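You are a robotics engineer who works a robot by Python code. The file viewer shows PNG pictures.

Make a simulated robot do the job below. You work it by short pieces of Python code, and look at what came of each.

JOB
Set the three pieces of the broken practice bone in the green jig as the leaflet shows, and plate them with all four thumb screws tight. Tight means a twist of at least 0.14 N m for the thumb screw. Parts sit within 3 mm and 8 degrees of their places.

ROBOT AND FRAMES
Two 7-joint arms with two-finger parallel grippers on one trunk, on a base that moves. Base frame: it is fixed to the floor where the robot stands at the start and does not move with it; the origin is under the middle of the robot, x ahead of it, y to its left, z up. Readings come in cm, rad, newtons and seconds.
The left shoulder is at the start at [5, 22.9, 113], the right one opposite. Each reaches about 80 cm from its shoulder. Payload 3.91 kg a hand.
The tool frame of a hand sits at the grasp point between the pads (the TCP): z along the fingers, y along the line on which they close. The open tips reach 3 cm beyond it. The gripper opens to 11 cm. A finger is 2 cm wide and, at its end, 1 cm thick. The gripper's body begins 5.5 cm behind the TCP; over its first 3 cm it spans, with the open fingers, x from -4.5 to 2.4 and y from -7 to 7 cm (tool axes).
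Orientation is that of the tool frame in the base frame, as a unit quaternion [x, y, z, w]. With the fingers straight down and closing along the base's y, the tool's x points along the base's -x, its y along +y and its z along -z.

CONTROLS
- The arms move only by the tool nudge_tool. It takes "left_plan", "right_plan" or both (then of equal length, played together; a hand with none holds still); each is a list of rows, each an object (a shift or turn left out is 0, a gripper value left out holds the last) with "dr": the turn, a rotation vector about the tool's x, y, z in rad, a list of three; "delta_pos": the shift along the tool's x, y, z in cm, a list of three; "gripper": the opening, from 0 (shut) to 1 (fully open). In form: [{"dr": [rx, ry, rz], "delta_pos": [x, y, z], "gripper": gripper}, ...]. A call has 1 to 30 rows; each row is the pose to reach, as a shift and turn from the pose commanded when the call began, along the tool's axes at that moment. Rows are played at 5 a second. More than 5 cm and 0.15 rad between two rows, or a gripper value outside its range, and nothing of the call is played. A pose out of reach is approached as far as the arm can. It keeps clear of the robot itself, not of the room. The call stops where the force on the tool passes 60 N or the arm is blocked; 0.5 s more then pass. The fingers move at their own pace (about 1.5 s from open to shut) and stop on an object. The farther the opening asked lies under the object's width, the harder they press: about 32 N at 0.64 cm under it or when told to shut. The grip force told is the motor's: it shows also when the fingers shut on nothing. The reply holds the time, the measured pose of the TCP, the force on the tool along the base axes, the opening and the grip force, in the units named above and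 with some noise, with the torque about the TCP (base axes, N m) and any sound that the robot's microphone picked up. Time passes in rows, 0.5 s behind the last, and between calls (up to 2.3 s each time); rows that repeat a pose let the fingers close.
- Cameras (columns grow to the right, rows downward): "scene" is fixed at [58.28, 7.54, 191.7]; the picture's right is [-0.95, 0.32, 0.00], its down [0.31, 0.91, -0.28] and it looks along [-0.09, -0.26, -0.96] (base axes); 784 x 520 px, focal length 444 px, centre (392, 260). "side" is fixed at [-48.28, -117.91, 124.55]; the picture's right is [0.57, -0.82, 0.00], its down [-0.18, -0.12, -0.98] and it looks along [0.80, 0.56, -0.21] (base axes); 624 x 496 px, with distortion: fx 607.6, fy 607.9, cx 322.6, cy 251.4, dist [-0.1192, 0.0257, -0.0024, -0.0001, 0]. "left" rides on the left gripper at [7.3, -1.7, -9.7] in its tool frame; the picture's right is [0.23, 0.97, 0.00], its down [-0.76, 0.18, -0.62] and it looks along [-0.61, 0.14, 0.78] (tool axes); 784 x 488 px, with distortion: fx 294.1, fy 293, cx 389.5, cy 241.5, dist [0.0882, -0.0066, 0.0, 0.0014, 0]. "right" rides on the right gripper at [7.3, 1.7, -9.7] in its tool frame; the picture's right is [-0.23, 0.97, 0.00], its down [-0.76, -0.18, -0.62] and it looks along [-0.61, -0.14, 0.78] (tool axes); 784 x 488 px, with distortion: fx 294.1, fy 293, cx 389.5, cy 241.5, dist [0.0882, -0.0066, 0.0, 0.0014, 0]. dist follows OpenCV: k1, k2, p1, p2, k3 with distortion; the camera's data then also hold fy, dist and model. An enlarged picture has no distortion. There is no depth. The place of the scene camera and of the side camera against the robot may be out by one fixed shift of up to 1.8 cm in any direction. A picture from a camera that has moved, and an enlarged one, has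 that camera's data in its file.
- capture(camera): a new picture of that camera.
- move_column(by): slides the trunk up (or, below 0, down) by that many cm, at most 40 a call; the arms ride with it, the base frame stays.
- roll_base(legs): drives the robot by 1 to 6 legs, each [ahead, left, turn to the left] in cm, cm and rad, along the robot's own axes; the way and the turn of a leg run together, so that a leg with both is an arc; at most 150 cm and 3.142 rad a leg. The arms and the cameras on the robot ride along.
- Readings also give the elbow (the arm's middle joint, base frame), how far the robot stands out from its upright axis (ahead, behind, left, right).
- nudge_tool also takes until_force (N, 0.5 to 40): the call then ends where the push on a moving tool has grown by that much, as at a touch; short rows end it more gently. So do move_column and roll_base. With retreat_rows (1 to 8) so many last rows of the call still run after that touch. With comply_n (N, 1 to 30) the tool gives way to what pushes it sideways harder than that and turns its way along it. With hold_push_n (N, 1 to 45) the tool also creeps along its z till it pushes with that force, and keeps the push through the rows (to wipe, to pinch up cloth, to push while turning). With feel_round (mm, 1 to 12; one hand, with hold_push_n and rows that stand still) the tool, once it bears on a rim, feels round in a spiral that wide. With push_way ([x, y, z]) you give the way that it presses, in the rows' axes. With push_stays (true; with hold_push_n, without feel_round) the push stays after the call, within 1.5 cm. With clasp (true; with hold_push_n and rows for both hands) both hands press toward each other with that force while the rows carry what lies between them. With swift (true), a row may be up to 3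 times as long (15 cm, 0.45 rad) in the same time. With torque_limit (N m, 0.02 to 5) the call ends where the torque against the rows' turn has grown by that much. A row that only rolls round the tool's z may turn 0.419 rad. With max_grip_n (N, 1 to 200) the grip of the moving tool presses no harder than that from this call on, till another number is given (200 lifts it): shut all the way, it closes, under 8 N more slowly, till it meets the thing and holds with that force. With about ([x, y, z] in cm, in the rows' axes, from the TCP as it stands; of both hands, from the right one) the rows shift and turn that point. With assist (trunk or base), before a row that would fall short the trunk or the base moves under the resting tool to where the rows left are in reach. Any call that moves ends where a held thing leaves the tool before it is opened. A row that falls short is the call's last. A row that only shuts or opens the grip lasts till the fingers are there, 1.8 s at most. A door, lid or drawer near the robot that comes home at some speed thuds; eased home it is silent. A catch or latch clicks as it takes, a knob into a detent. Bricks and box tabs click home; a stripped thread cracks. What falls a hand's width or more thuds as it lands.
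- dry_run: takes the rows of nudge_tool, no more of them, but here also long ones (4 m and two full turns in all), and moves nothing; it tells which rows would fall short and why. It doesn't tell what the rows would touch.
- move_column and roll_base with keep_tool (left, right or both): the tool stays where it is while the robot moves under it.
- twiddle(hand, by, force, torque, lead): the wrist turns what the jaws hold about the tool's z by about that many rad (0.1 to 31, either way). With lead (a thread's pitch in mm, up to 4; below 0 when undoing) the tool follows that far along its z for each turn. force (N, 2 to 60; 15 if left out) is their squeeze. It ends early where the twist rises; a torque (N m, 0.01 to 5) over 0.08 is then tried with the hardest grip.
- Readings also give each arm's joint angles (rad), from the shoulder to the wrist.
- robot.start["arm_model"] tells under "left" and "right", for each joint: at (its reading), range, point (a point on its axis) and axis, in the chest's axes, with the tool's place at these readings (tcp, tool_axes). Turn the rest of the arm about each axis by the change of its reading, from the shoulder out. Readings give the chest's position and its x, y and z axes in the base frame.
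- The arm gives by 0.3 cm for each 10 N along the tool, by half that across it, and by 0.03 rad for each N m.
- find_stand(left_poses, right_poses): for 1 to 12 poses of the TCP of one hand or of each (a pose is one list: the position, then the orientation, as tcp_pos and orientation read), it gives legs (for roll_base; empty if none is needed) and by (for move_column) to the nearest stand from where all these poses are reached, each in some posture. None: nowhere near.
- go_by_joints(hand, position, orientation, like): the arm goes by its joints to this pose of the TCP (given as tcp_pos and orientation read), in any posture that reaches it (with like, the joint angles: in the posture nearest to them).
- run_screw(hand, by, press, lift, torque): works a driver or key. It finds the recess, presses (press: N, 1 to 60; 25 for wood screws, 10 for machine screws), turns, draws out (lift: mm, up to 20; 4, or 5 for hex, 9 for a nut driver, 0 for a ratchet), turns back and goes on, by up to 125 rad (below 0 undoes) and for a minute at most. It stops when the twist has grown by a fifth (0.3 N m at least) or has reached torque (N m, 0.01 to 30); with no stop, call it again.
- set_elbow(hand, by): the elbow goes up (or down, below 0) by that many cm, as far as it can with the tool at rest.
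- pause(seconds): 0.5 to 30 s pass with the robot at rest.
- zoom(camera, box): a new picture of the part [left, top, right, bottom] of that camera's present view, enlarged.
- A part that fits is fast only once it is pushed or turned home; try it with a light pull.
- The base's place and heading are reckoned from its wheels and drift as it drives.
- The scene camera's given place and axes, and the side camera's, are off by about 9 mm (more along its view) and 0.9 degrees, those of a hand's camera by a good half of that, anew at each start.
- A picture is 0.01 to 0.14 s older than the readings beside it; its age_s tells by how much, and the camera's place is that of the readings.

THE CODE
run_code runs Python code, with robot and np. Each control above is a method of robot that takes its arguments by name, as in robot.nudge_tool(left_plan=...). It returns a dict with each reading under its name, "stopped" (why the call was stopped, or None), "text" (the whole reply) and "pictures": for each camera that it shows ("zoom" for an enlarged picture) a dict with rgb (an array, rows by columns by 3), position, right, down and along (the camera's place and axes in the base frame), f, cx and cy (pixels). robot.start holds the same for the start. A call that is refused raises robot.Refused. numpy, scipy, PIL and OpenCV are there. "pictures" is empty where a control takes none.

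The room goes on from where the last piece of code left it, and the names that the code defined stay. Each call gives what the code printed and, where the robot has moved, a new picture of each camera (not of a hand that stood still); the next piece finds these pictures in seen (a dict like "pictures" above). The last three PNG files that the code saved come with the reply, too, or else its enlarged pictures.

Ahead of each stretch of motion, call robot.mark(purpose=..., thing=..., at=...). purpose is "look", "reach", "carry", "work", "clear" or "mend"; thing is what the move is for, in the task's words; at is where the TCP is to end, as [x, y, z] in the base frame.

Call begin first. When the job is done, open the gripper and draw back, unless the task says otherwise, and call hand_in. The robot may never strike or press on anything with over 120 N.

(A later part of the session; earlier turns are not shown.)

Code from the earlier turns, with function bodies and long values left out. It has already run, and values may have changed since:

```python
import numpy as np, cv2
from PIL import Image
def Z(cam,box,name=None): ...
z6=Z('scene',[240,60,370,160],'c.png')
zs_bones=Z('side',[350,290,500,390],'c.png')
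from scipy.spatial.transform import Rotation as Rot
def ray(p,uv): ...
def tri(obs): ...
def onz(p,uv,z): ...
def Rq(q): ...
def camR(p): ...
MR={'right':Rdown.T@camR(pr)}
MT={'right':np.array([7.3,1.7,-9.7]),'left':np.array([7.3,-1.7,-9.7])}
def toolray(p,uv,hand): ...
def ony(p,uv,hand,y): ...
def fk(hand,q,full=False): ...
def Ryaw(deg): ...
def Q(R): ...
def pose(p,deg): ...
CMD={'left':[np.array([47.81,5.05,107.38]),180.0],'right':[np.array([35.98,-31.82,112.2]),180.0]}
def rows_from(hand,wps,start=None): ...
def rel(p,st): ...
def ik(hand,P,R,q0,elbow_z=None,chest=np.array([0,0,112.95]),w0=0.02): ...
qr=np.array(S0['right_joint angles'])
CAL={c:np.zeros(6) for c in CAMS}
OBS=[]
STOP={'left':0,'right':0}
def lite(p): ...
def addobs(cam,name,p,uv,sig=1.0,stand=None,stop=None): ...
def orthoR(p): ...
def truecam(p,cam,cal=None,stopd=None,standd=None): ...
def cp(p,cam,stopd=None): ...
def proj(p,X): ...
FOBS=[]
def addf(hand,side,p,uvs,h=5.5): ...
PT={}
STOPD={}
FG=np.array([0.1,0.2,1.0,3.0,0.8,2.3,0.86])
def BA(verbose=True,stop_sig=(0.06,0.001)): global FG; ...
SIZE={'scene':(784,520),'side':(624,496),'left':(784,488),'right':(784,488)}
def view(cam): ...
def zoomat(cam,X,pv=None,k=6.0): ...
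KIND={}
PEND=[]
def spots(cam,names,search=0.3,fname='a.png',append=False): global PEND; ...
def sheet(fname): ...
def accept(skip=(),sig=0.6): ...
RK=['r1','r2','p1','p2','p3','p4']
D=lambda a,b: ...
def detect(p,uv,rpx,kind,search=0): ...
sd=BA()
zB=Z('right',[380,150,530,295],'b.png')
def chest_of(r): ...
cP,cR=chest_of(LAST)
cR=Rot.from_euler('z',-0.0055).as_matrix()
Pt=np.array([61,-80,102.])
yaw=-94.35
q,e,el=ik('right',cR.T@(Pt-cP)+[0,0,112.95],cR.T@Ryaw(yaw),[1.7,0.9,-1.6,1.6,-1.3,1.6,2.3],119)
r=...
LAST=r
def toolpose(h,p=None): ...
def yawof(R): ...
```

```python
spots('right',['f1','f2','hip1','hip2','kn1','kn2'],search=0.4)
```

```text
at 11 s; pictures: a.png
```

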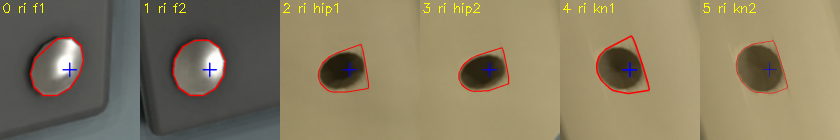

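```python
def detect(p,uv,rpx,kind,search=0):
    img=p['rgb'].astype(np.float32);H_,W_=img.shape[:2];m=int(rpx*1.7+search+4);up=4 if m<60 else 2
    u0,v0=int(round(uv[0])),int(round(uv[1]))
    pad=cv2.copyMakeBorder(img,300,300,300,300,cv2.BORDER_REPLICATE)
    if not(-5<u0<W_+5 and -5<v0<H_+5) or m>290: return None,np.zeros((140,140,3),np.uint8)
    c=pad[v0-m+300:v0+m+301,u0-m+300:u0+m+301];c=cv2.resize(c,None,fx=up,fy=up,interpolation=cv2.INTER_CUBIC)
    c=cv2.GaussianBlur(c,(0,0),0.6*up)
    r,g,b=c[...,0],c[...,1],c[...,2];yy,xx=np.mgrid[:c.shape[0],:c.shape[1]];cc=(c.shape[0]-1)/2;rr=np.hypot(xx-cc,yy-cc)/up
    near=rr<rpx*1.6+search;bg=np.median(c[near&(rr>rpx*1.15)],0)
    if kind=='hole':
        s=np.linalg.norm(c-bg,axis=2);ths=[max(12,0.3*np.percentile(s[rr<rpx+search],80)),0.45*np.percentile(s[rr<rpx+search],90)]
    elif kind=='bhole':
        s=1-(r+g)/(bg[0]+bg[1]);ths=[0.2,0.28]
    else:
        s=r-bg[0];ths=[max(8,0.4*np.percentile(s[rr<rpx+search],70)),0.5*np.percentile(s[rr<rpx+search],85)]
    best=None
    for th in ths:
        mk=(s>th).astype(np.uint8)
        if kind=='bhole':
            k=max(3,int(rpx*up*0.25)|1);mk=cv2.morphologyEx(mk,cv2.MORPH_OPEN,cv2.getStructuringElement(cv2.MORPH_ELLIPSE,(k,k)))
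        cs,_=cv2.findContours(mk,cv2.RETR_EXTERNAL,cv2.CHAIN_APPROX_NONE)
        for q in cs:
            hull=cv2.convexHull(q);A=cv2.contourArea(hull)/up**2
            if A<0.1*np.pi*rpx**2 or A>2.5*np.pi*rpx**2 or len(q)<8: continue
            M=cv2.moments(hull);ce=np.array([M['m10'],M['m01']])/M['m00'];d=np.linalg.norm(ce-cc)
            if d/up>rpx*0.6+search: continue
            if best is None or d<best[0]: best=(d,ce,hull)
        if best is not None: break
    vis=np.clip(c,0,255).astype(np.uint8).copy();out=None
    cv2.drawMarker(vis,(int(cc),int(cc)),(0,0,255),cv2.MARKER_CROSS,c.shape[0]//10,max(1,c.shape[0]//140))
    if best is not None:
        cv2.polylines(vis,[best[2]],True,(255,0,0),max(1,c.shape[0]//140));out=(best[1]-cc)/up+[u0,v0]
    return out,cv2.resize(vis,(140,140),interpolation=cv2.INTER_AREA)
for n in ['hip1','hip2','kn1','kn2','H1','H2','K1','K2']: KIND[n]=('bhole',0.27)
def accept(skip=(),sig=0.7):
    for i,(cam,n,p,out,vis) in enumerate(PEND):
        if out is None or i in skip: continue
        OBS[:]=[o for o in OBS if not(o['cam']==cam and o['name']==n and o['stop']==STOP.get(cam,0))]
        addobs(cam,n,p,out,sig=sig if KIND[n][0]!='grey' else 1.4*sig)
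spots('right',['f1','f2','hip1','hip2','kn1','kn2'],search=0.3)
accept();sd=BA()
for n in ['hip1','hip2','kn1','kn2']: print(n,PT[n],sd[n])
print(STOPD)
```

```text
rms 0.39 finger 1.58 FG [0.194 0.121 0.967 2.995 0.628 2.602 0.866]
scene [ 0.596 -0.145  0.342] [-0.117  0.199 -1.132] sd [0.428 0.266 0.278] [0.107 0.214 0.103]
side [ 1.416 -0.111 -1.377] [ 0.023 -0.212 -0.201] sd [0.256 0.317 0.281] [0.127 0.11  0.095]
left [0.27  0.26  0.253] [ 0.82   0.153 -0.865] sd [0.031 0.073 0.162] [0.147 0.093 0.065]
right [-0.167  0.054  1.388] [-0.222  0.539 -1.128] sd [0.028 0.069 0.154] [0.094 0.079 0.067]
stand 0 [-0.828 -0.371 -0.004]
hip1 [ 52.444 -65.419  82.664] [0.067 0.053 0.17 ]
hip2 [ 52.062 -60.954  82.665] [0.068 0.057 0.171]
kn1 [ 66.996 -75.662  82.668] [0.071 0.055 0.177]
kn2 [ 66.653 -80.141  82.673] [0.072 0.058 0.18 ]
{('left', 0): array([-0.156,  0.042,  0.066,  0.001,  0.   , -0.001]), ('right', 0): array([ 0.152, -0.042, -0.164,  0.001, -0.   ,  0.   ]), ('left', 1): array([-0.097,  0.04 ,  0.095, -0.   ,  0.   ,  0.001]), ('right', 1): array([ 0.157, -0.038, -0.009, -0.   , -0.001, -0.001]), ('right', 2): array([-0.024,  0.001, -0.022, -0.001,  0.   , -0.001])}
at 11 s; pictures: a.png
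```

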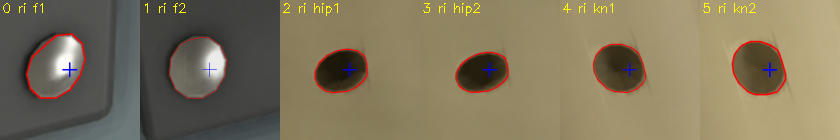

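```python
from scipy.interpolate import CubicSpline, PchipInterpolator
GRIP={'left':1.0,'right':1.0}
def sync(h,yaw_near=None):
    P,R=toolpose(h);y=yawof(R);y0=CMD[h][1] if yaw_near is None else yaw_near
    y+=360*round((y0-y)/360);CMD[h]=[P,y];return P,y
def smooth(h,wps,n=None,vmax=3.6,wmax=0.145,grip=None,gspan=(0,1)):
    W=np.array([list(CMD[h][0])+[CMD[h][1]]]+[list(w[0])+[w[1]] for w in wps],float)
    seg=np.maximum(np.linalg.norm(np.diff(W[:,:3],axis=0),axis=1)/vmax,np.abs(np.radians(np.diff(W[:,3])))/wmax)+1e-3
    t=np.r_[0,np.cumsum(seg)];f=PchipInterpolator(t,W,axis=0) if len(W)>2 else (lambda s: W[0]+np.outer(s/t[-1],W[1]-W[0]))
    def prof(n):
        a=min(3,max(1,n//3));v=np.array([min((i+1)/(a+1),1,(n-i)/(a+1)) for i in range(n)]);return np.cumsum(v)/v.sum()
    def ok(X):
        d=np.diff(np.vstack([W[0],X]),axis=0);return np.linalg.norm(d[:,:3],axis=1).max()<=min(4.9,vmax*1.25) and np.abs(np.radians(d[:,3])).max()<=min(0.149,wmax*1.1)
    if n is None:
        n=2
        while not ok(f(prof(n)*t[-1])): n+=1
    s=prof(n);X=f(s*t[-1]);out=[]
    for i,x in enumerate(X):
        g=None
        if grip is not None:
            u=np.clip(((i+1)/n-gspan[0])/(gspan[1]-gspan[0]),0,1);g=GRIP[h]+(grip-GRIP[h])*u
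        out.append((x[:3],x[3],g))
    return out
def play(plans,show=True,dry=False,**kw):
    global LAST
    n=max(len(v) for v in plans.values());args={}
    for h,v in plans.items():
        v=list(v)+[v[-1]]*(n-len(v));args[h+'_plan']=rows_from(h,v)
    if dry: return robot.dry_run(**args)['text']
    r=robot.nudge_tool(**args,**kw);LAST=r
    for h,v in plans.items():
        STOP[h]+=1
        gs=[w[2] for w in v if len(w)>2 and w[2] is not None]
        if gs: GRIP[h]=gs[-1]
        CMD[h]=[np.array(v[-1][0],float),v[-1][1]]
        P,R=toolpose(h)
        if show: print(h,'cmd',CMD[h][0],round(CMD[h][1],2),'cam',P,round(yawof(R),2),R[:2,2],'tcp',r[h+'_tcp_pos'],'F',r[h+'_wrist_force'],'T',r[h+'_torque'],'w',r[h+'_width'],r[h+'_gripper_force'],'q',r[h+'_joint angles'])
    extra=[l for l in r['text'].split('\n') if not l.startswith(('left_','right_','trunk travel','robot x','stands out','chest'))]
    if show: print('stopped:',r['stopped'],extra)
    return r
sync('left',180);CMD['right']=[Pt.copy(),-94.35]
def unit(v): return v/np.linalg.norm(v)
def grasp_of(a,b):
    u=unit(PT[b]-PT[a]);return PT[a]+1.92*u,np.degrees(np.arctan2(u[1],u[0]))
Gh,yh=grasp_of('hip1','hip2');yh+=180
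Gk,yk=grasp_of('kn1','kn2')
print(Gh,yh,Gk,yk)
pl_=smooth('left',[((Gh[0],Gh[1],92.0),yh)],grip=0.5)
pr_=smooth('right',[((Gk[0],Gk[1],92.0),yk)],n=len(pl_),grip=0.5)
print(len(pl_),play({'left':pl_,'right':pr_},dry=True))
robot.mark(purpose='reach',thing='hip piece and knee piece',at=[float(Gh[0]),float(Gh[1]),83.8])
r=play({'left':pl_,'right':pr_})
```

```text
[ 52.28  -63.506  82.665] 274.8876263100053 [ 66.849 -77.577  82.671] -94.37466901548646
15 every row is in reach
left cmd [ 52.28  -63.506  92.   ] 274.89 cam [ 52.363 -63.702  91.934] -85.12 [-0.001  0.003] tcp [52.26, -63.78, 91.91] F [-0.1, -0.2, 0.3] T [-0.01, 0.02, -0.01] w 5.5 0.0 q [1.635, -0.122, -1.714, 1.414, -1.482, 1.433, 0.045]
right cmd [ 66.849 -77.577  92.   ] -94.37 cam [ 66.827 -77.442  92.213] -94.31 [-0.001  0.001] tcp [66.73, -77.49, 92.0] F [0.2, 0.5, -0.2] T [0.02, 0.02, -0.02] w 5.47 0.1 q [1.658, 0.757, -1.778, 1.435, -1.489, 1.435, 2.307]
stopped: None ['clock: 14.6', "left joints allow a turn about the tool's z of: [2.967, -2.967]", "right joints allow a turn about the tool's z of: [0.698, -5.236]"]
at 15 s; pictures: scene, right, left, side
```

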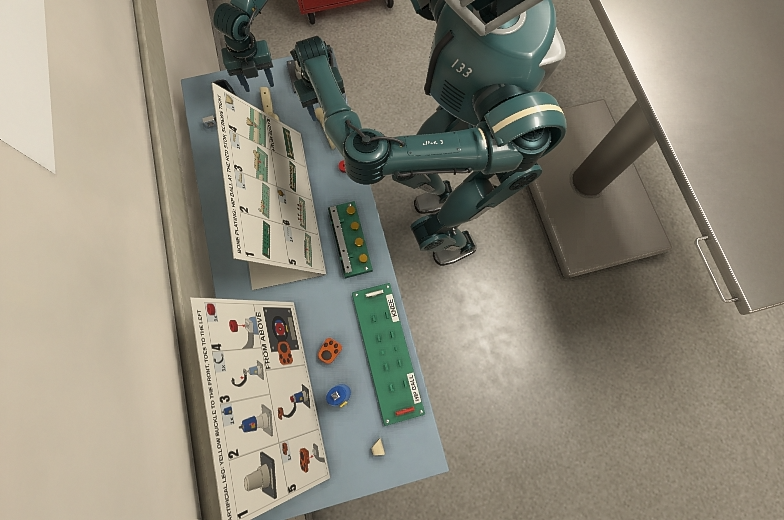

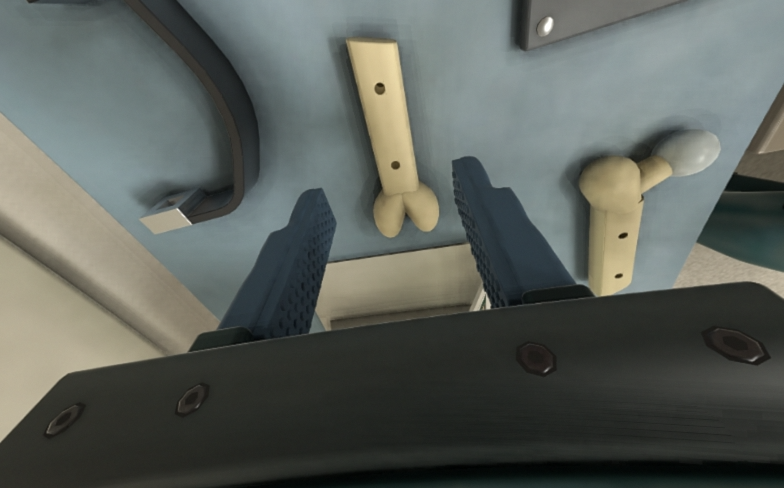

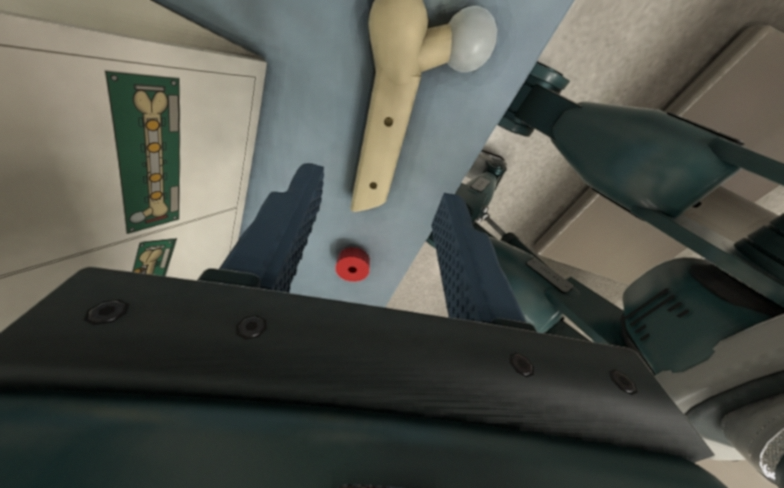

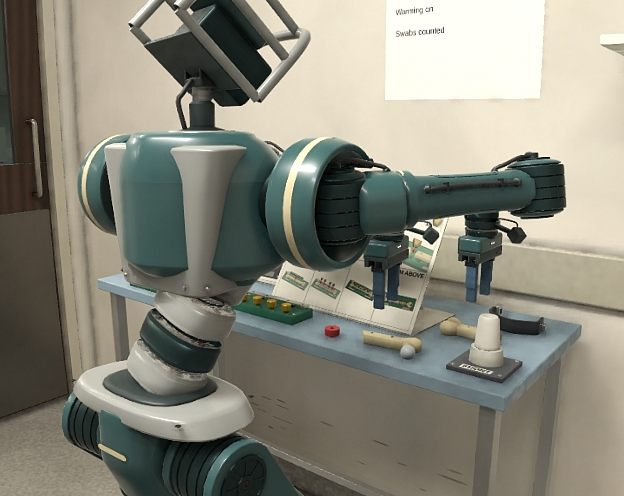

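```python
spots('right',['f2','hip1','hip2','kn1','kn2'],search=0.3)
spots('left',['hip1','hip2'],search=0.3,append=True)
def fingerpred(hand,p,side,i,h):
    fg=FG;cal=CAL[hand]
    Xf=np.array([fg[2]*(1 if i==0 else -1),side*(h+fg[1]),fg[3]]) if i<2 else np.array([fg[4],side*(h+fg[0]),fg[5]-fg[6]*(i-2)])
    cc=(MR[hand]@Rot.from_rotvec(cal[3:]).as_matrix()).T@(Xf-MT[hand]-MR[hand]@cal[:3])
    return cc[:2]/cc[2]*p['f']+[p['cx'],p['cy']]
def gam(im,g=0.6): return (255*(im/255.)**g).astype(np.uint8)
fr3=Z('right',[290,140,500,270]);fl3=Z('left',[280,145,490,275])
for hand,p,fn in (('right',fr3,'b.png'),('left',fl3,'c.png')):
    im=gam(p['rgb']).copy()
    for s in (-1,1):
        for i in range(6):
            uv=fingerpred(hand,p,s,i,2.75);cv2.circle(im,tuple(int(round(v)) for v in uv),2,(255,0,0),-1)
            if i<2: print(hand,s,i,uv)
    Image.fromarray(im).save(fn)
```

```text
right -1 0 [123.49  173.426]
right -1 1 [175.645 306.306]
right 1 0 [617.533  77.684]
right 1 1 [629.115 226.597]
left -1 0 [174.133  80.093]
left -1 1 [157.127 215.469]
left 1 0 [622.52  183.777]
left 1 1 [572.836 304.205]
at 15 s; pictures: a.png, b.png, c.png
```

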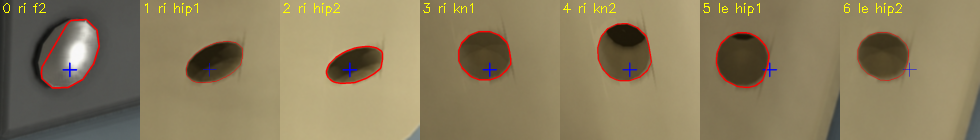

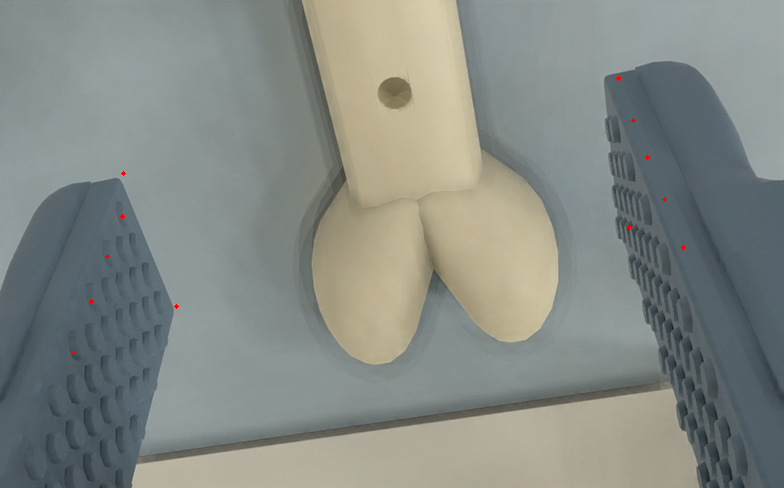

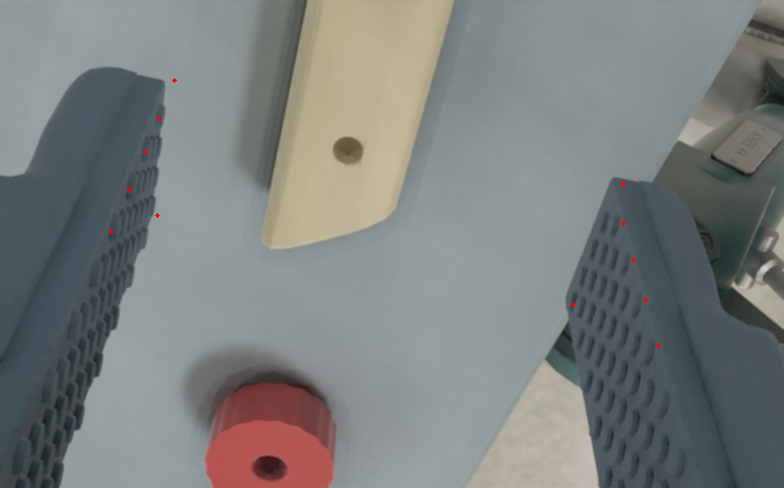

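```python
accept(skip=(0,))
FOBS_old=list(FOBS)
FOBS[:]=[f for f in FOBS if f[2]<2 and not (f[2]==1 and ((f[0]=='right' and f[1]==1) or (f[0]=='left' and f[1]==-1)))]
for hand,s,i,p,uv in [('right',-1,0,fr3,(121,179)),('right',-1,1,fr3,(174,308)),('right',1,0,fr3,(604,76)),('left',-1,0,fl3,(164,81)),('left',1,0,fl3,(613,179)),('left',1,1,fl3,(566,301))]:
    FOBS.append((hand,s,i,lite(p),np.array(uv,float),2.75))
import inspect
_inv=np.linalg.inv
np.linalg.inv=lambda A:_inv(A+1e-9*np.eye(len(A)))
sd=BA()
for n in ['hip1','hip2','kn1','kn2']: print(n,PT[n],sd[n])
for k,v in STOPD.items(): print(k,v[:3],np.degrees(v[3:]))
for hand,s,i,p,uv,h in FOBS: print(hand,s,i,h,fingerpred(hand,p,s,i,h)-uv)
```

```text
rms 0.21 finger 0.51 FG [    0.1       0.068     0.954     2.991 -1290.73    693.577   921.883]
scene [-0.501  0.275 -0.128] [-0.241  0.449 -0.256] sd [0.413 0.249 0.232] [0.105 0.203 0.112]
side [-0.439 -0.07  -1.318] [0.009 0.644 0.041] sd [0.273 0.287 0.224] [0.116 0.119 0.089]
left [0.489 0.113 0.332] [ 0.163 -0.427 -0.153] sd [0.029 0.073 0.111] [0.154 0.099 0.081]
right [0.02  0.08  1.535] [ 0.056 -0.029 -0.335] sd [0.025 0.066 0.108] [0.084 0.082 0.085]
stand 0 [-0.098  0.038 -0.003]
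hip1 [ 52.567 -65.239  82.43 ] [0.038 0.042 0.129]
hip2 [ 52.262 -60.753  82.428] [0.041 0.047 0.13 ]
kn1 [ 66.983 -75.759  82.415] [0.041 0.044 0.136]
kn2 [ 66.565 -80.245  82.412] [0.043 0.046 0.14 ]
('left', 0) [-0.026 -0.014  0.013] [ 0.005  0.011 -0.048]
('right', 0) [ 0.025  0.014 -0.019] [ 0.013 -0.01   0.035]
('left', 1) [ 0.007 -0.014  0.051] [-0.013 -0.006  0.028]
('right', 1) [0.019 0.006 0.008] [-0.003 -0.017 -0.006]
('right', 2) [-0.026 -0.05  -0.019] [-0.01   0.026 -0.047]
('left', 2) [-0.018  0.027  0.043] [0.017 0.007 0.006]
('right', 3) [ 0.019  0.029 -0.085] [-0.026 -0.027  0.023]
right -1 0 5.5 [-0.149 -0.046]
right -1 1 5.5 [0.076 0.421]
right 1 0 5.5 [ 1.318 -0.258]
left -1 0 5.5 [1.138 0.7  ]
left 1 0 5.5 [-0.46  -0.438]
left 1 1 5.5 [-0.506 -0.508]
right -1 0 2.75 [-2.662 -0.488]
right -1 1 2.75 [-1.    2.25]
right 1 0 2.75 [ 1.719 -0.424]
left -1 0 2.75 [2.211 1.645]
left 1 0 2.75 [-1.16 -0.72]
left 1 1 2.75 [-0.893 -2.819]
at 15 s; pictures: none, as the robot has not moved
```

```python
print('table',tri([(cp(zB,'right'),(595,307)),(cp(zs_bones,'side'),(434,143))]))
print('stump base corner',tri([(cp(z6,'scene'),(508,135)),(cp(zs_bones,'side'),(397,365))]))
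for n in PT: print(n,PT[n])
```

```text
table (array([ 79.585, -67.661,  80.032]), [0.08, 0.08])
stump base corner (array([ 48.712, -78.63 ,  80.142]), [0.0, 0.0])
ball [ 49.477 -70.264  81.293]
f1 [ 49.523 -79.454  81.173]
f2 [ 57.705 -79.991  81.172]
hip1 [ 52.567 -65.239  82.43 ]
hip2 [ 52.262 -60.753  82.428]
jHf [61.457 14.891 81.31 ]
jHn [53.281 15.426 81.307]
jKf [ 59.423 -16.195  81.316]
jKn [ 51.246 -15.648  81.308]
kn1 [ 66.983 -75.759  82.415]
p1 [ 59.252 -23.198  83.197]
p4 [ 58.209 -38.948  83.205]
r1 [ 54.944 -21.799  82.124]
r2 [ 53.76  -39.751  82.126]
p2 [ 58.957 -27.683  83.204]
p3 [ 58.51  -34.461  83.203]
kn2 [ 66.565 -80.245  82.412]
f3 [ 57.094 -89.171  81.174]
f4 [ 48.91  -88.633  81.177]
at 15 s; pictures: none, as the robot has not moved
```

```python
Gh,yh=grasp_of('hip1','hip2');yh+=180
Gk,yk=grasp_of('kn1','kn2')
sync('left');sync('right')
ZG=83.55
pl_=smooth('left',[((Gh[0],Gh[1],ZG),yh)],n=7,grip=0.36)
pr_=smooth('right',[((Gk[0],Gk[1],ZG),yk)],n=7,grip=0.36)
pl_+=[(pl_[-1][0],yh,0.36),(pl_[-1][0],yh,0.0)];pr_+=[(pr_[-1][0],yk,0.36),(pr_[-1][0],yk,0.0)]
r=play({'left':pl_,'right':pr_},max_grip_n=25)
```

```text
left cmd [ 52.436 -63.323  83.55 ] 273.89 cam [ 52.328 -63.21   83.552] -86.13 [0.004 0.004] tcp [52.3, -63.37, 83.65] F [0.0, -0.2, -0.3] T [0.04, -0.01, 0.04] w 2.54 24.4 q [1.497, -0.134, -1.838, 1.377, -1.597, 1.307, 0.026]
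right cmd [ 66.805 -77.67   83.55 ] -95.32 cam [ 66.76  -77.716  83.405] -95.23 [-0.003 -0.001] tcp [66.93, -77.82, 83.27] F [-0.2, 0.6, 0.2] T [-0.05, 0.0, -0.02] w 2.55 24.5 q [1.501, 0.724, -1.813, 1.368, -1.564, 1.279, 2.306]
stopped: None ['clock: 17.1', "left joints allow a turn about the tool's z of: [2.967, -2.967]", "right joints allow a turn about the tool's z of: [0.698, -5.236]"]
at 17 s; pictures: scene, right, left, side
```

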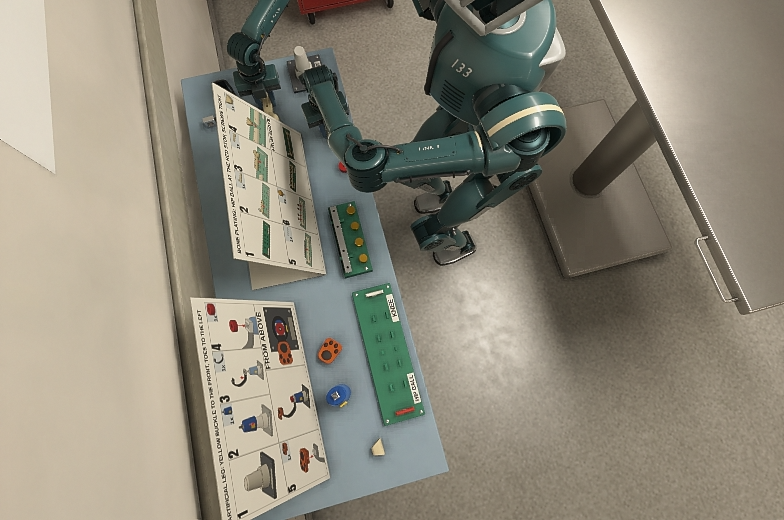

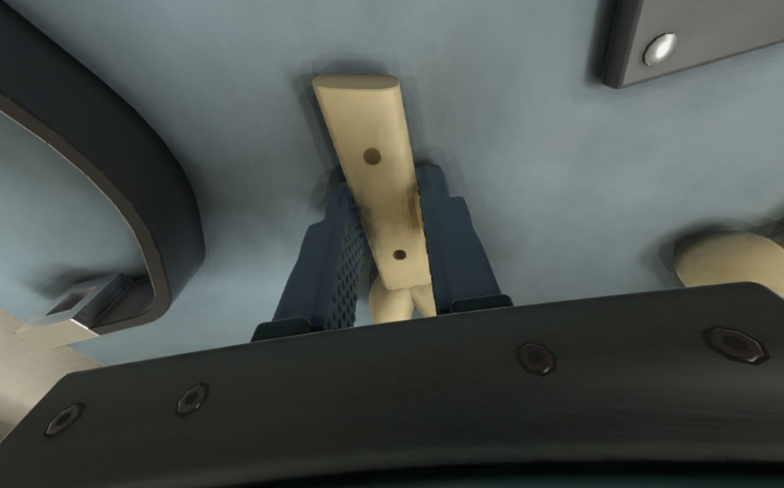

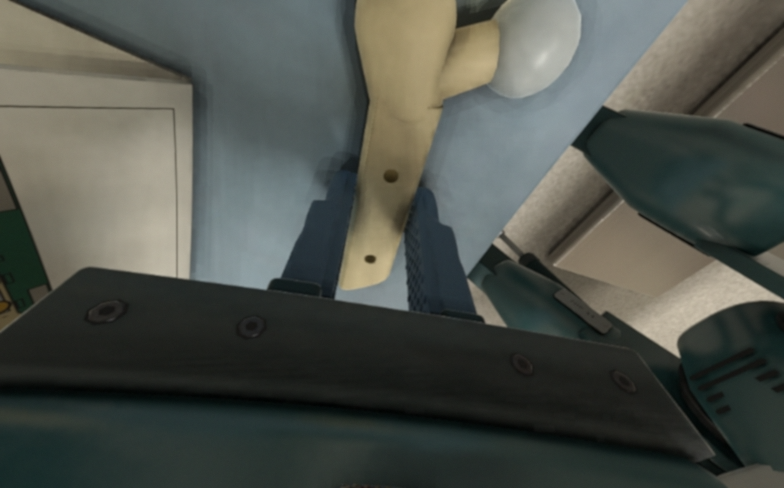

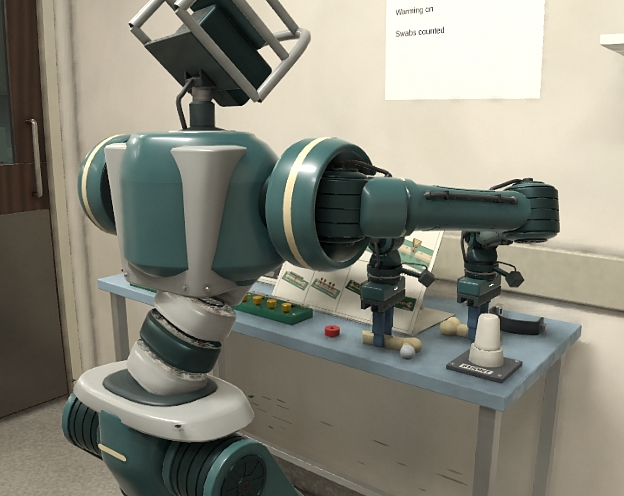

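```python
INH={}
spots('right',['kn1','kn2'],search=0.3)
spots('left',['hip1','hip2'],search=0.3,append=True)
for cam,n,p,out,vis in PEND:
    X=onz(cp(p,cam),out,82.42);P,R=toolpose(cam,p);INH[n]=R.T@(X-P);print(n,X,X-PT[n],INH[n])
    INH[n+'_uv']=(lite(p),out)
gk=Z('right',[230,50,510,225],'b.png');gh=Z('left',[280,0,600,300],'c.png')
```

```text
kn1 [ 66.916 -75.857  82.42 ] [-0.068 -0.098  0.005] [-1.866  0.012  0.983]
kn2 [ 66.542 -80.168  82.42 ] [-0.023  0.077  0.008] [ 2.461 -0.009  0.988]
Traceback (most recent call last):
  File "code32", line 6, in <module>
    X=onz(cp(p,cam),out,82.42);P,R=toolpose(cam,p);INH[n]=R.T@(X-P);print(n,X,X-PT[n],INH[n])
  File "code6", line 21, in onz
    o,d=ray(p,uv);return o+d*(z-o[2])/d[2]
        ~~~^^^^^^
  File "code6", line 6, in ray
    u,v=uv
    ^^^
TypeError: cannot unpack non-iterable NoneType object
at 17 s; pictures: a.png
```

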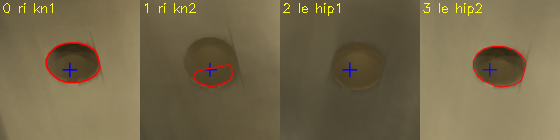

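```python
from scipy.ndimage import map_coordinates, gaussian_filter
from scipy.optimize import minimize
def rimfit(q,X,r0,search=0.25,nrm=(0,0,1.),freer=0.15,arc=None):
    # q: calibrated picture with rgb; returns centre (in the plane through X), radius, uv, vis
    img=np.log(q['rgb'].astype(float)+8);sc=q['f']/((X-q['position'])@q['along'])
    sig=max(0.7,r0*sc*0.04);img=np.stack([gaussian_filter(img[...,k],sig) for k in range(3)])
    n=unit(np.array(nrm,float));e1=unit(np.cross([0,1.,0],n));e2=np.cross(n,e1)
    th=np.linspace(0,2*np.pi,64,endpoint=False) if arc is None else np.radians(np.linspace(*arc,64))
    U=np.outer(np.cos(th),e1)+np.outer(np.sin(th),e2);dl=1.3*sig/sc
    def score(x):
        C=X+x[0]*e1+x[1]*e2;a=proj(q,C+U*(x[2]-dl));b=proj(q,C+U*(x[2]+dl))
        g=np.stack([map_coordinates(img[k],b.T[::-1],order=1,mode='nearest')-map_coordinates(img[k],a.T[::-1],order=1,mode='nearest') for k in range(3)])
        return np.sqrt(np.linalg.norm(g,axis=0)+0.01).mean()
    st=max(dl*0.9,search/14);gr=np.arange(-search,search+1e-6,st)
    best=max(((score((a,b,r0)),a,b) for a in gr for b in gr))
    s=minimize(lambda x:-score(x)+10*max(0,abs(x[2]/r0-1)-freer),[best[1],best[2],r0],method='Nelder-Mead',options=dict(xatol=1e-4,fatol=1e-6,initial_simplex=np.array([best[1],best[2],r0])+np.vstack([np.zeros(3),np.eye(3)*st*0.5])))
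    x=s.x;C=X+x[0]*e1+x[1]*e2;uv=proj(q,C);m=int(r0*sc*1.9+6);u0,v0=np.round(uv).astype(int)
    pad=cv2.copyMakeBorder(q['rgb'],500,500,500,500,cv2.BORDER_REPLICATE);c=pad[v0-m+500:v0+m+501,u0-m+500:u0+m+501].astype(float)
    c=np.clip((c-c.min())/(np.percentile(c,99.5)-c.min()+1)*255,0,255).astype(np.uint8);k=140/(2*m+1);vis=cv2.resize(c,(140,140),interpolation=cv2.INTER_CUBIC if k>1 else cv2.INTER_AREA)
    for w in proj(q,C+U[::4]*x[2]): cv2.circle(vis,tuple(np.round((w-[u0-m,v0-m]+0.5)*k-0.5).astype(int).tolist()),1,(255,0,0),-1)
    return C,x[2],uv,vis
def spots(cam,names,search=0.25,fname='a.png',append=False,src=None):
    global PEND
    if not append: PEND=[]
    pv=view(cam);zs=[];out={}
    for n in names:
        X=(src or PT)[n];p=None
        for zp in zs:
            uv=proj(cp(zp,cam),X)
            if 60<uv[0]<SIZE[cam][0]-60 and 60<uv[1]<SIZE[cam][1]-60: p=zp;break
        if p is None:
            p=zoomat(cam,X,pv)
            if p is None: continue
            zs.append(p)
        C,rr,uv,vis=rimfit(cp(p,cam),X,KIND[n][1],search)
        cv2.putText(vis,f'{len(PEND)} {cam[:2]} {n} {rr:.3f}',(2,12),0,0.4,(255,255,0),1)
        PEND.append((cam,n,p,uv,vis));out[n]=C
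    sheet(fname);return out
for n in ['hip1','hip2','kn1','kn2','H1','H2','K1','K2']: KIND[n]=('bhole',0.25)
o=spots('right',['kn1','kn2']);o.update(spots('left',['hip1','hip2'],append=True))
for cam,n,p,out,vis in PEND:
    X=o[n];P,R=toolpose(cam,p);INH[n]=R.T@(X-P);print(n,X,X-PT[n],INH[n])
gk=Z('right',[230,50,510,225],'b.png');gh=Z('left',[280,0,600,300],'c.png')
```

```text
kn1 [ 66.925 -75.852  82.415] [-0.058 -0.093  0.   ] [-1.872  0.003  0.988]
kn2 [ 66.522 -80.324  82.412] [-0.044 -0.08   0.   ] [ 2.618 -0.003  0.997]
hip1 [ 52.56  -65.255  82.43 ] [-0.007 -0.016  0.   ] [ 2.06  -0.089  1.114]
hip2 [ 52.179 -60.841  82.428] [-0.082 -0.088  0.   ] [-2.369 -0.007  1.134]
at 17 s; pictures: a.png, b.png, c.png
```

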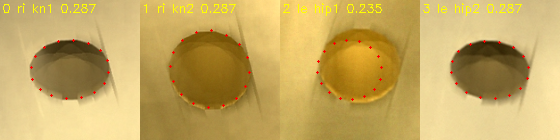

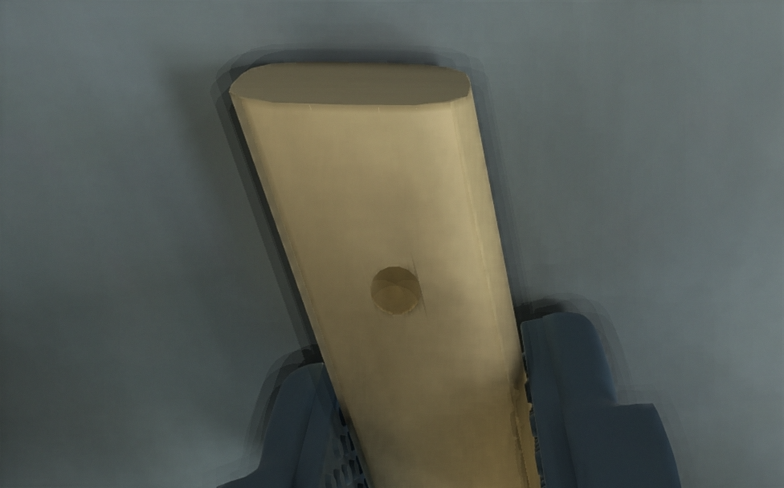

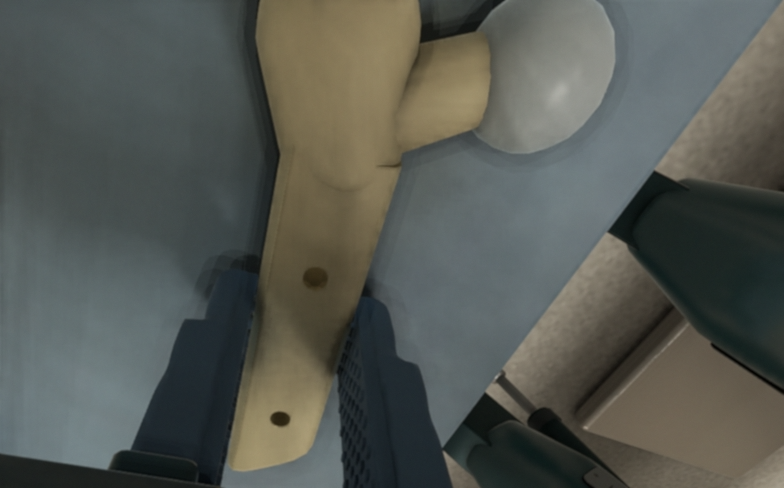

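```python
for n in ['hip1','hip2','kn1','kn2','H1','H2','K1','K2']: KIND[n]=('bhole',0.295)
o=spots('right',['kn1','kn2']);o.update(spots('left',['hip1','hip2'],append=True))
for cam,n,p,out,vis in PEND:
    X=o[n];P,R=toolpose(cam,p);INH[n]=R.T@(X-P);print(n,X,X-PT[n],INH[n])
sync('left');sync('right')
Pl,yl=CMD['left'];Pr,yr=CMD['right']
pl_=smooth('left',[((Pl[0],Pl[1]+0.3,89.5),yl),((52.5,-56,95),yl+45),((53,-39,96),446.3)],n=30)
pr_=smooth('right',[((Pr[0],Pr[1],90.5),yr),((63,-78.5,98),yr+20),((51,-74,99),86.3)],n=30)
for a,b in zip(pl_,pr_): print(a[0],round(a[1],1),b[0],round(b[1],1))
print(play({'left':pl_,'right':pr_},dry=True))
```

```text
kn1 [ 66.926 -75.85   82.415] [-0.057 -0.091  0.   ] [-1.874  0.002  0.988]
kn2 [ 66.52  -80.323  82.412] [-0.046 -0.079  0.   ] [ 2.617 -0.001  0.997]
hip1 [ 52.498 -65.306  82.43 ] [-0.069 -0.068  0.   ] [ 2.107 -0.024  1.113]
hip2 [ 52.178 -60.838  82.428] [-0.084 -0.085  0.   ] [-2.372 -0.006  1.134]
[ 52.328 -63.204  84.435] 273.9 [ 66.76  -77.716  84.242] -95.2
[ 52.328 -63.156  86.203] 273.9 [ 66.76  -77.716  85.887] -95.2
[ 52.328 -63.021  88.498] 273.9 [ 66.76  -77.716  88.272] -95.2
[ 52.33  -62.728  90.218] 274.4 [ 66.681 -77.736  91.335] -94.9
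[ 52.344 -62.035  91.512] 278.1 [ 65.362 -78.065  94.879] -88.6
[ 52.369 -61.006  92.627] 284.6 [ 63.57  -78.44   97.579] -79.1
[ 52.4   -59.764  93.548] 292.9 [ 62.53  -78.5    98.063] -71.3
[ 52.435 -58.436  94.261] 302.0 [ 61.664 -78.498  98.172] -64.0
[ 52.469 -57.146  94.749] 310.9 [ 60.813 -78.493  98.274] -56.6
[ 52.499 -56.021  94.997] 318.7 [ 59.98  -78.481  98.366] -49.3
[ 52.526 -55.028  95.112] 325.6 [ 59.167 -78.461  98.451] -42.0
[ 52.553 -54.04   95.219] 332.5 [ 58.378 -78.429  98.528] -34.7
[ 52.58  -53.059  95.317] 339.4 [ 57.614 -78.383  98.597] -27.3
[ 52.606 -52.085  95.409] 346.3 [ 56.879 -78.32   98.66 ] -20.0
[ 52.633 -51.118  95.493] 353.2 [ 56.175 -78.238  98.716] -12.7
[ 52.66  -50.158  95.57 ] 360.1 [ 55.504 -78.135  98.766] -5.3
[ 52.687 -49.207  95.64 ] 367.0 [ 54.869 -78.008  98.809] 2.0
[ 52.714 -48.264  95.703] 373.9 [ 54.273 -77.854  98.848] 9.3
[ 52.741 -47.33   95.76 ] 380.8 [ 53.718 -77.672  98.881] 16.7
[ 52.768 -46.405  95.81 ] 387.7 [ 53.207 -77.457  98.909] 24.0
[ 52.795 -45.491  95.853] 394.6 [ 52.743 -77.208  98.932] 31.3
[ 52.822 -44.587  95.891] 401.5 [ 52.327 -76.923  98.952] 38.6
[ 52.849 -43.694  95.923] 408.4 [ 51.963 -76.598  98.967] 46.0
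[ 52.877 -42.813  95.949] 415.3 [ 51.654 -76.232  98.979] 53.3
[ 52.904 -41.943  95.97 ] 422.2 [ 51.401 -75.822  98.988] 60.6
[ 52.931 -41.086  95.985] 429.1 [ 51.207 -75.364  98.994] 68.0
[ 52.959 -40.242  95.995] 436.0 [ 51.076 -74.858  98.998] 75.3
[ 52.979 -39.617  95.999] 441.1 [ 51.019 -74.444  99.   ] 80.8
[ 52.993 -39.205  96.   ] 444.6 [ 51.002 -74.151  99.   ] 84.5
[ 53. -39.  96.] 446.3 [ 51. -74.  99.] 86.3
every row is in reach
at 17 s; pictures: scene, side, a.png
```

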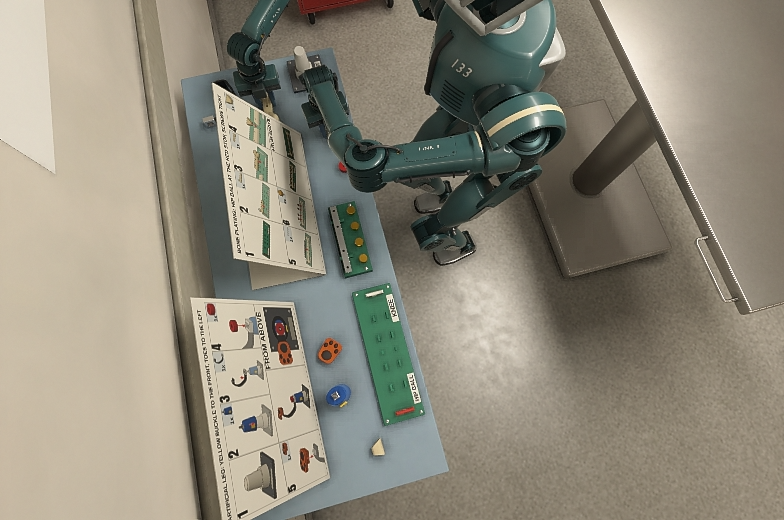

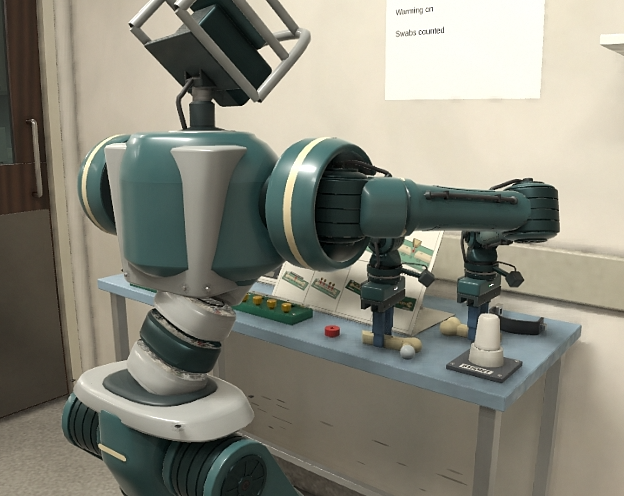

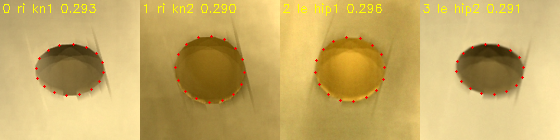

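```python
robot.mark(purpose='carry',thing='hip piece and knee piece to the green jig',at=[56.2,5.6,84.8])
r=play({'left':pl_,'right':pr_})
```

```text
Traceback (most recent call last):
  File "code35", line 3, in <module>
    r=play({'left':pl_,'right':pr_})
  File "code27", line 31, in play
    r=robot.nudge_tool(**args,**kw);LAST=r
Refused: row 6 steps farther than a row can; nothing moved
at 17 s; pictures: scene, side
```

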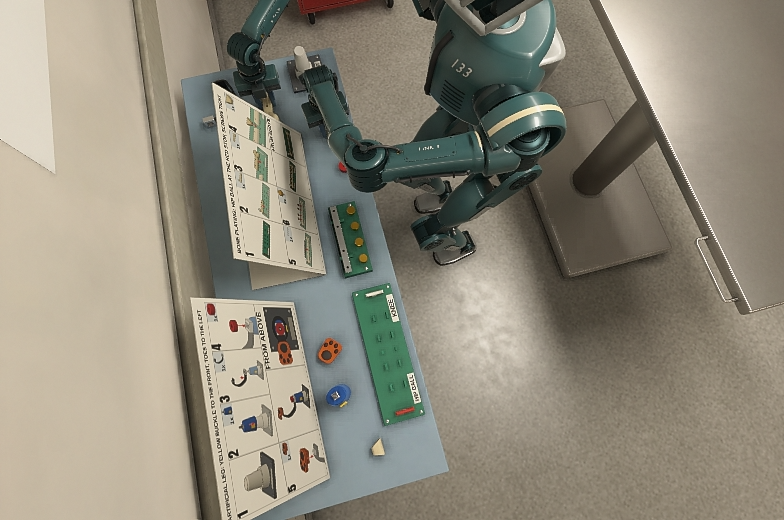

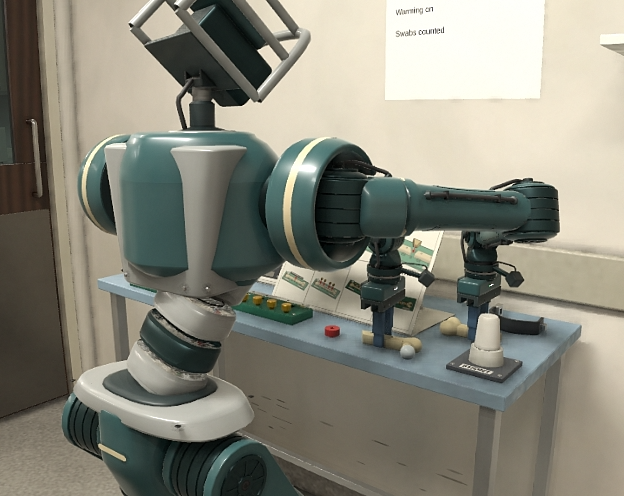

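```python
def smooth(h,wps,n=None,vmax=3.6,wmax=0.145,grip=None,gspan=(0,1),ramp=3):
    W=np.array([list(CMD[h][0])+[CMD[h][1]]]+[list(w[0])+[w[1]] for w in wps],float)
    met=lambda X: np.maximum(np.linalg.norm(np.diff(X[:,:3],axis=0),axis=1)/vmax,np.abs(np.radians(np.diff(X[:,3])))/wmax)
    t=np.r_[0,np.cumsum(met(W)+1e-3)];f=PchipInterpolator(t,W,axis=0) if len(W)>2 else (lambda s: W[0]+np.outer(s/t[-1],W[1]-W[0]))
    Dn=f(np.linspace(0,t[-1],600));L=np.r_[0,np.cumsum(met(Dn)+1e-9)]
    at=lambda s: np.stack([np.interp(s*L[-1],L,Dn[:,k]) for k in range(4)],1)
    def prof(n):
        a=min(ramp,max(1,n//3));v=np.array([min((i+1)/(a+1),1,(n-i)/(a+1)) for i in range(n)]);return np.cumsum(v)/v.sum()
    ok=lambda X: met(np.vstack([W[0],X])).max()<=1.02
    if n is None:
        n=2
        while not ok(at(prof(n))): n+=1
    X=at(prof(n));out=[]
    dd=np.diff(np.vstack([W[0],X]),axis=0)
    assert np.linalg.norm(dd[:,:3],axis=1).max()<5 and np.abs(np.radians(dd[:,3])).max()<0.15, 'too few rows'
    for i,x in enumerate(X):
        g=None
        if grip is not None:
            u=np.clip(((i+1)/n-gspan[0])/(gspan[1]-gspan[0]),0,1);g=GRIP[h]+(grip-GRIP[h])*u
        out.append((x[:3],x[3],g))
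    return out
pl_=smooth('left',[((Pl[0],Pl[1]+0.3,89.5),yl),((52.5,-56,95),yl+45),((53,-39,96),446.3)],n=30)
pr_=smooth('right',[((Pr[0],Pr[1],90.5),yr),((63,-78.5,98),yr+20),((51,-74,99),86.3)],n=30)
r=play({'left':pl_,'right':pr_})
```

```text
left cmd [ 53. -39.  96.] 446.3 cam [ 53.103 -38.938  95.968] 86.17 [ 0.    -0.001] tcp [53.14, -39.01, 96.14] F [0.0, -0.1, -1.9] T [0.02, -0.01, 0.02] w 2.54 24.1 q [1.916, 0.648, -1.901, 2.009, -1.368, 1.354, 2.803]
right cmd [ 51. -74.  99.] 86.3 cam [ 51.174 -74.004  98.946] 86.32 [0.001 0.   ] tcp [51.04, -74.07, 98.78] F [0.2, 0.6, -1.3] T [-0.03, -0.03, 0.01] w 2.55 24.2 q [1.772, 1.031, -1.632, 2.133, -1.426, 1.607, -0.408]
stopped: None ['clock: 23.5', "left joints allow a turn about the tool's z of: [5.76, -0.175]", "right joints allow a turn about the tool's z of: [3.316, -2.618]"]
at 24 s; pictures: scene, right, left, side
```

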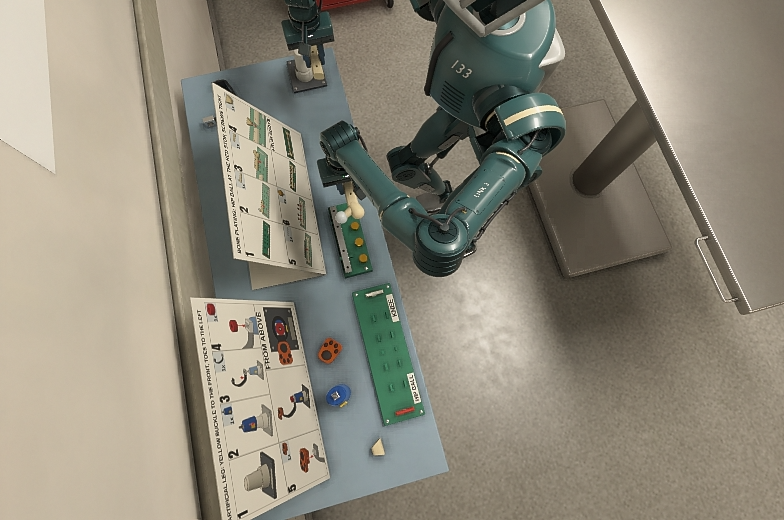

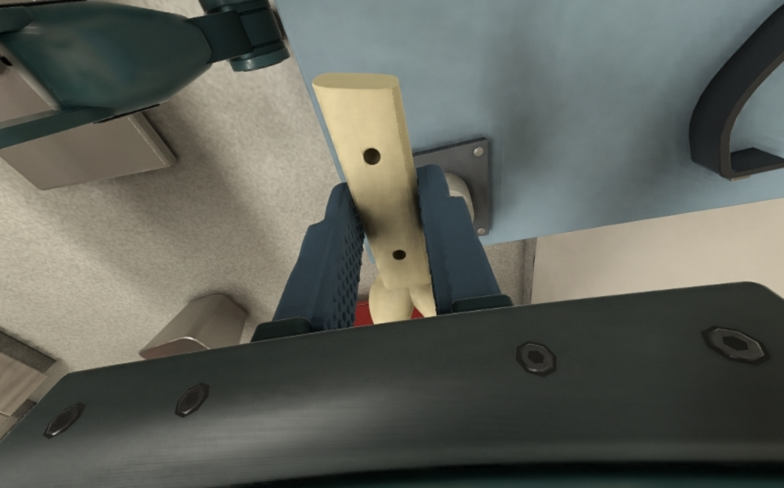

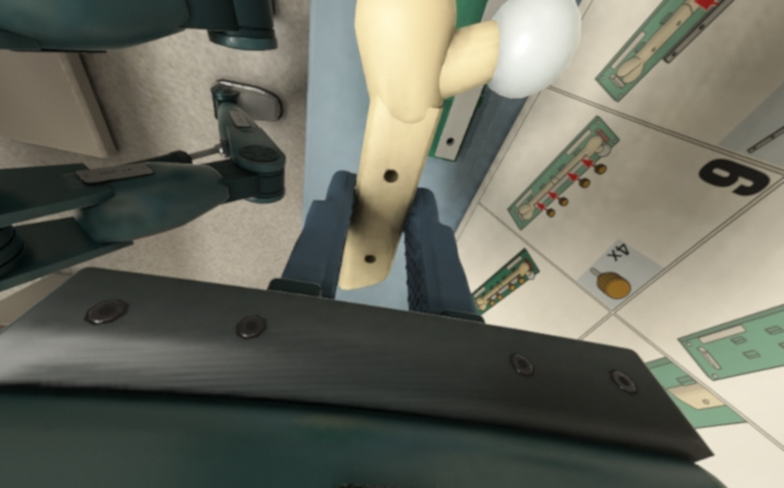

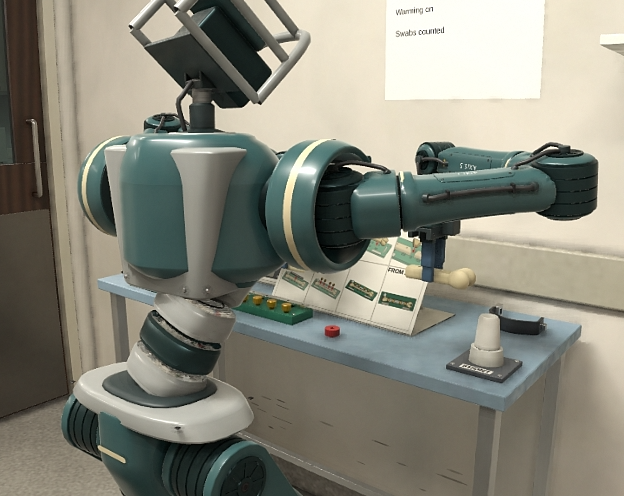

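```python
for n in ['p1','p2','p3','p4']: KIND[n]=('hole',0.29)
for n in ['jKn','jKf','jHn','jHf','r1','r2','f1','f2','f3','f4']: KIND[n]=('grey',0.35)
spots('right',['f2','f3']);spots('left',['p4'],append=True)
accept()
r=robot.roll_base(legs=[[0.7,46.0,0]]);print(r['text']);LAST=r
STAND=2;STOP['left']+=1;STOP['right']+=1
print(sync('left'),sync('right'))
```

```text
clock: 27.9
left_tcp_pos: [53.84, 6.89, 96.18]
left_orientation: [0.733, 0.681, 0.0, 0.0]
left_wrist_force: [1.0, -0.3, -1.6]
left_torque: [-0.03, 0.03, 0.01]
left_width: 2.54
left_gripper_force: 23.9
left_joint angles: [1.916, 0.648, -1.899, 2.009, -1.368, 1.354, 2.803]
left_elbow: [44.07, 34.46, 121.2]
right_tcp_pos: [51.58, -28.07, 98.82]
right_orientation: [0.732, 0.681, 0.0, 0.001]
right_wrist_force: [-1.0, 0.4, -0.8]
right_torque: [0.02, 0.01, -0.01]
right_width: 2.55
right_gripper_force: 24.2
right_joint angles: [1.772, 1.031, -1.632, 2.133, -1.426, 1.607, -0.407]
right_elbow: [35.79, -53.73, 116.28]
trunk travel left (down, up): [-35.0, 15.3]
robot x, y, heading: [14.08, -4.75, -0.01]
stands out: [45.2, 29.5, 46.7, 54.5]
chest position: [14.29, -5.13, 112.97]
chest axes: [[0.9999, -0.0112, 0.0], [0.0112, 0.9999, -0.0004], [0.0, 0.0004, 1.0]]
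(array([53.893,  6.94 , 96.131]), np.float64(445.69501214466914)) (array([ 51.69 , -27.913,  99.033]), np.float64(85.84242971602991))
at 28 s; pictures: scene, right, left, side, a.png
```

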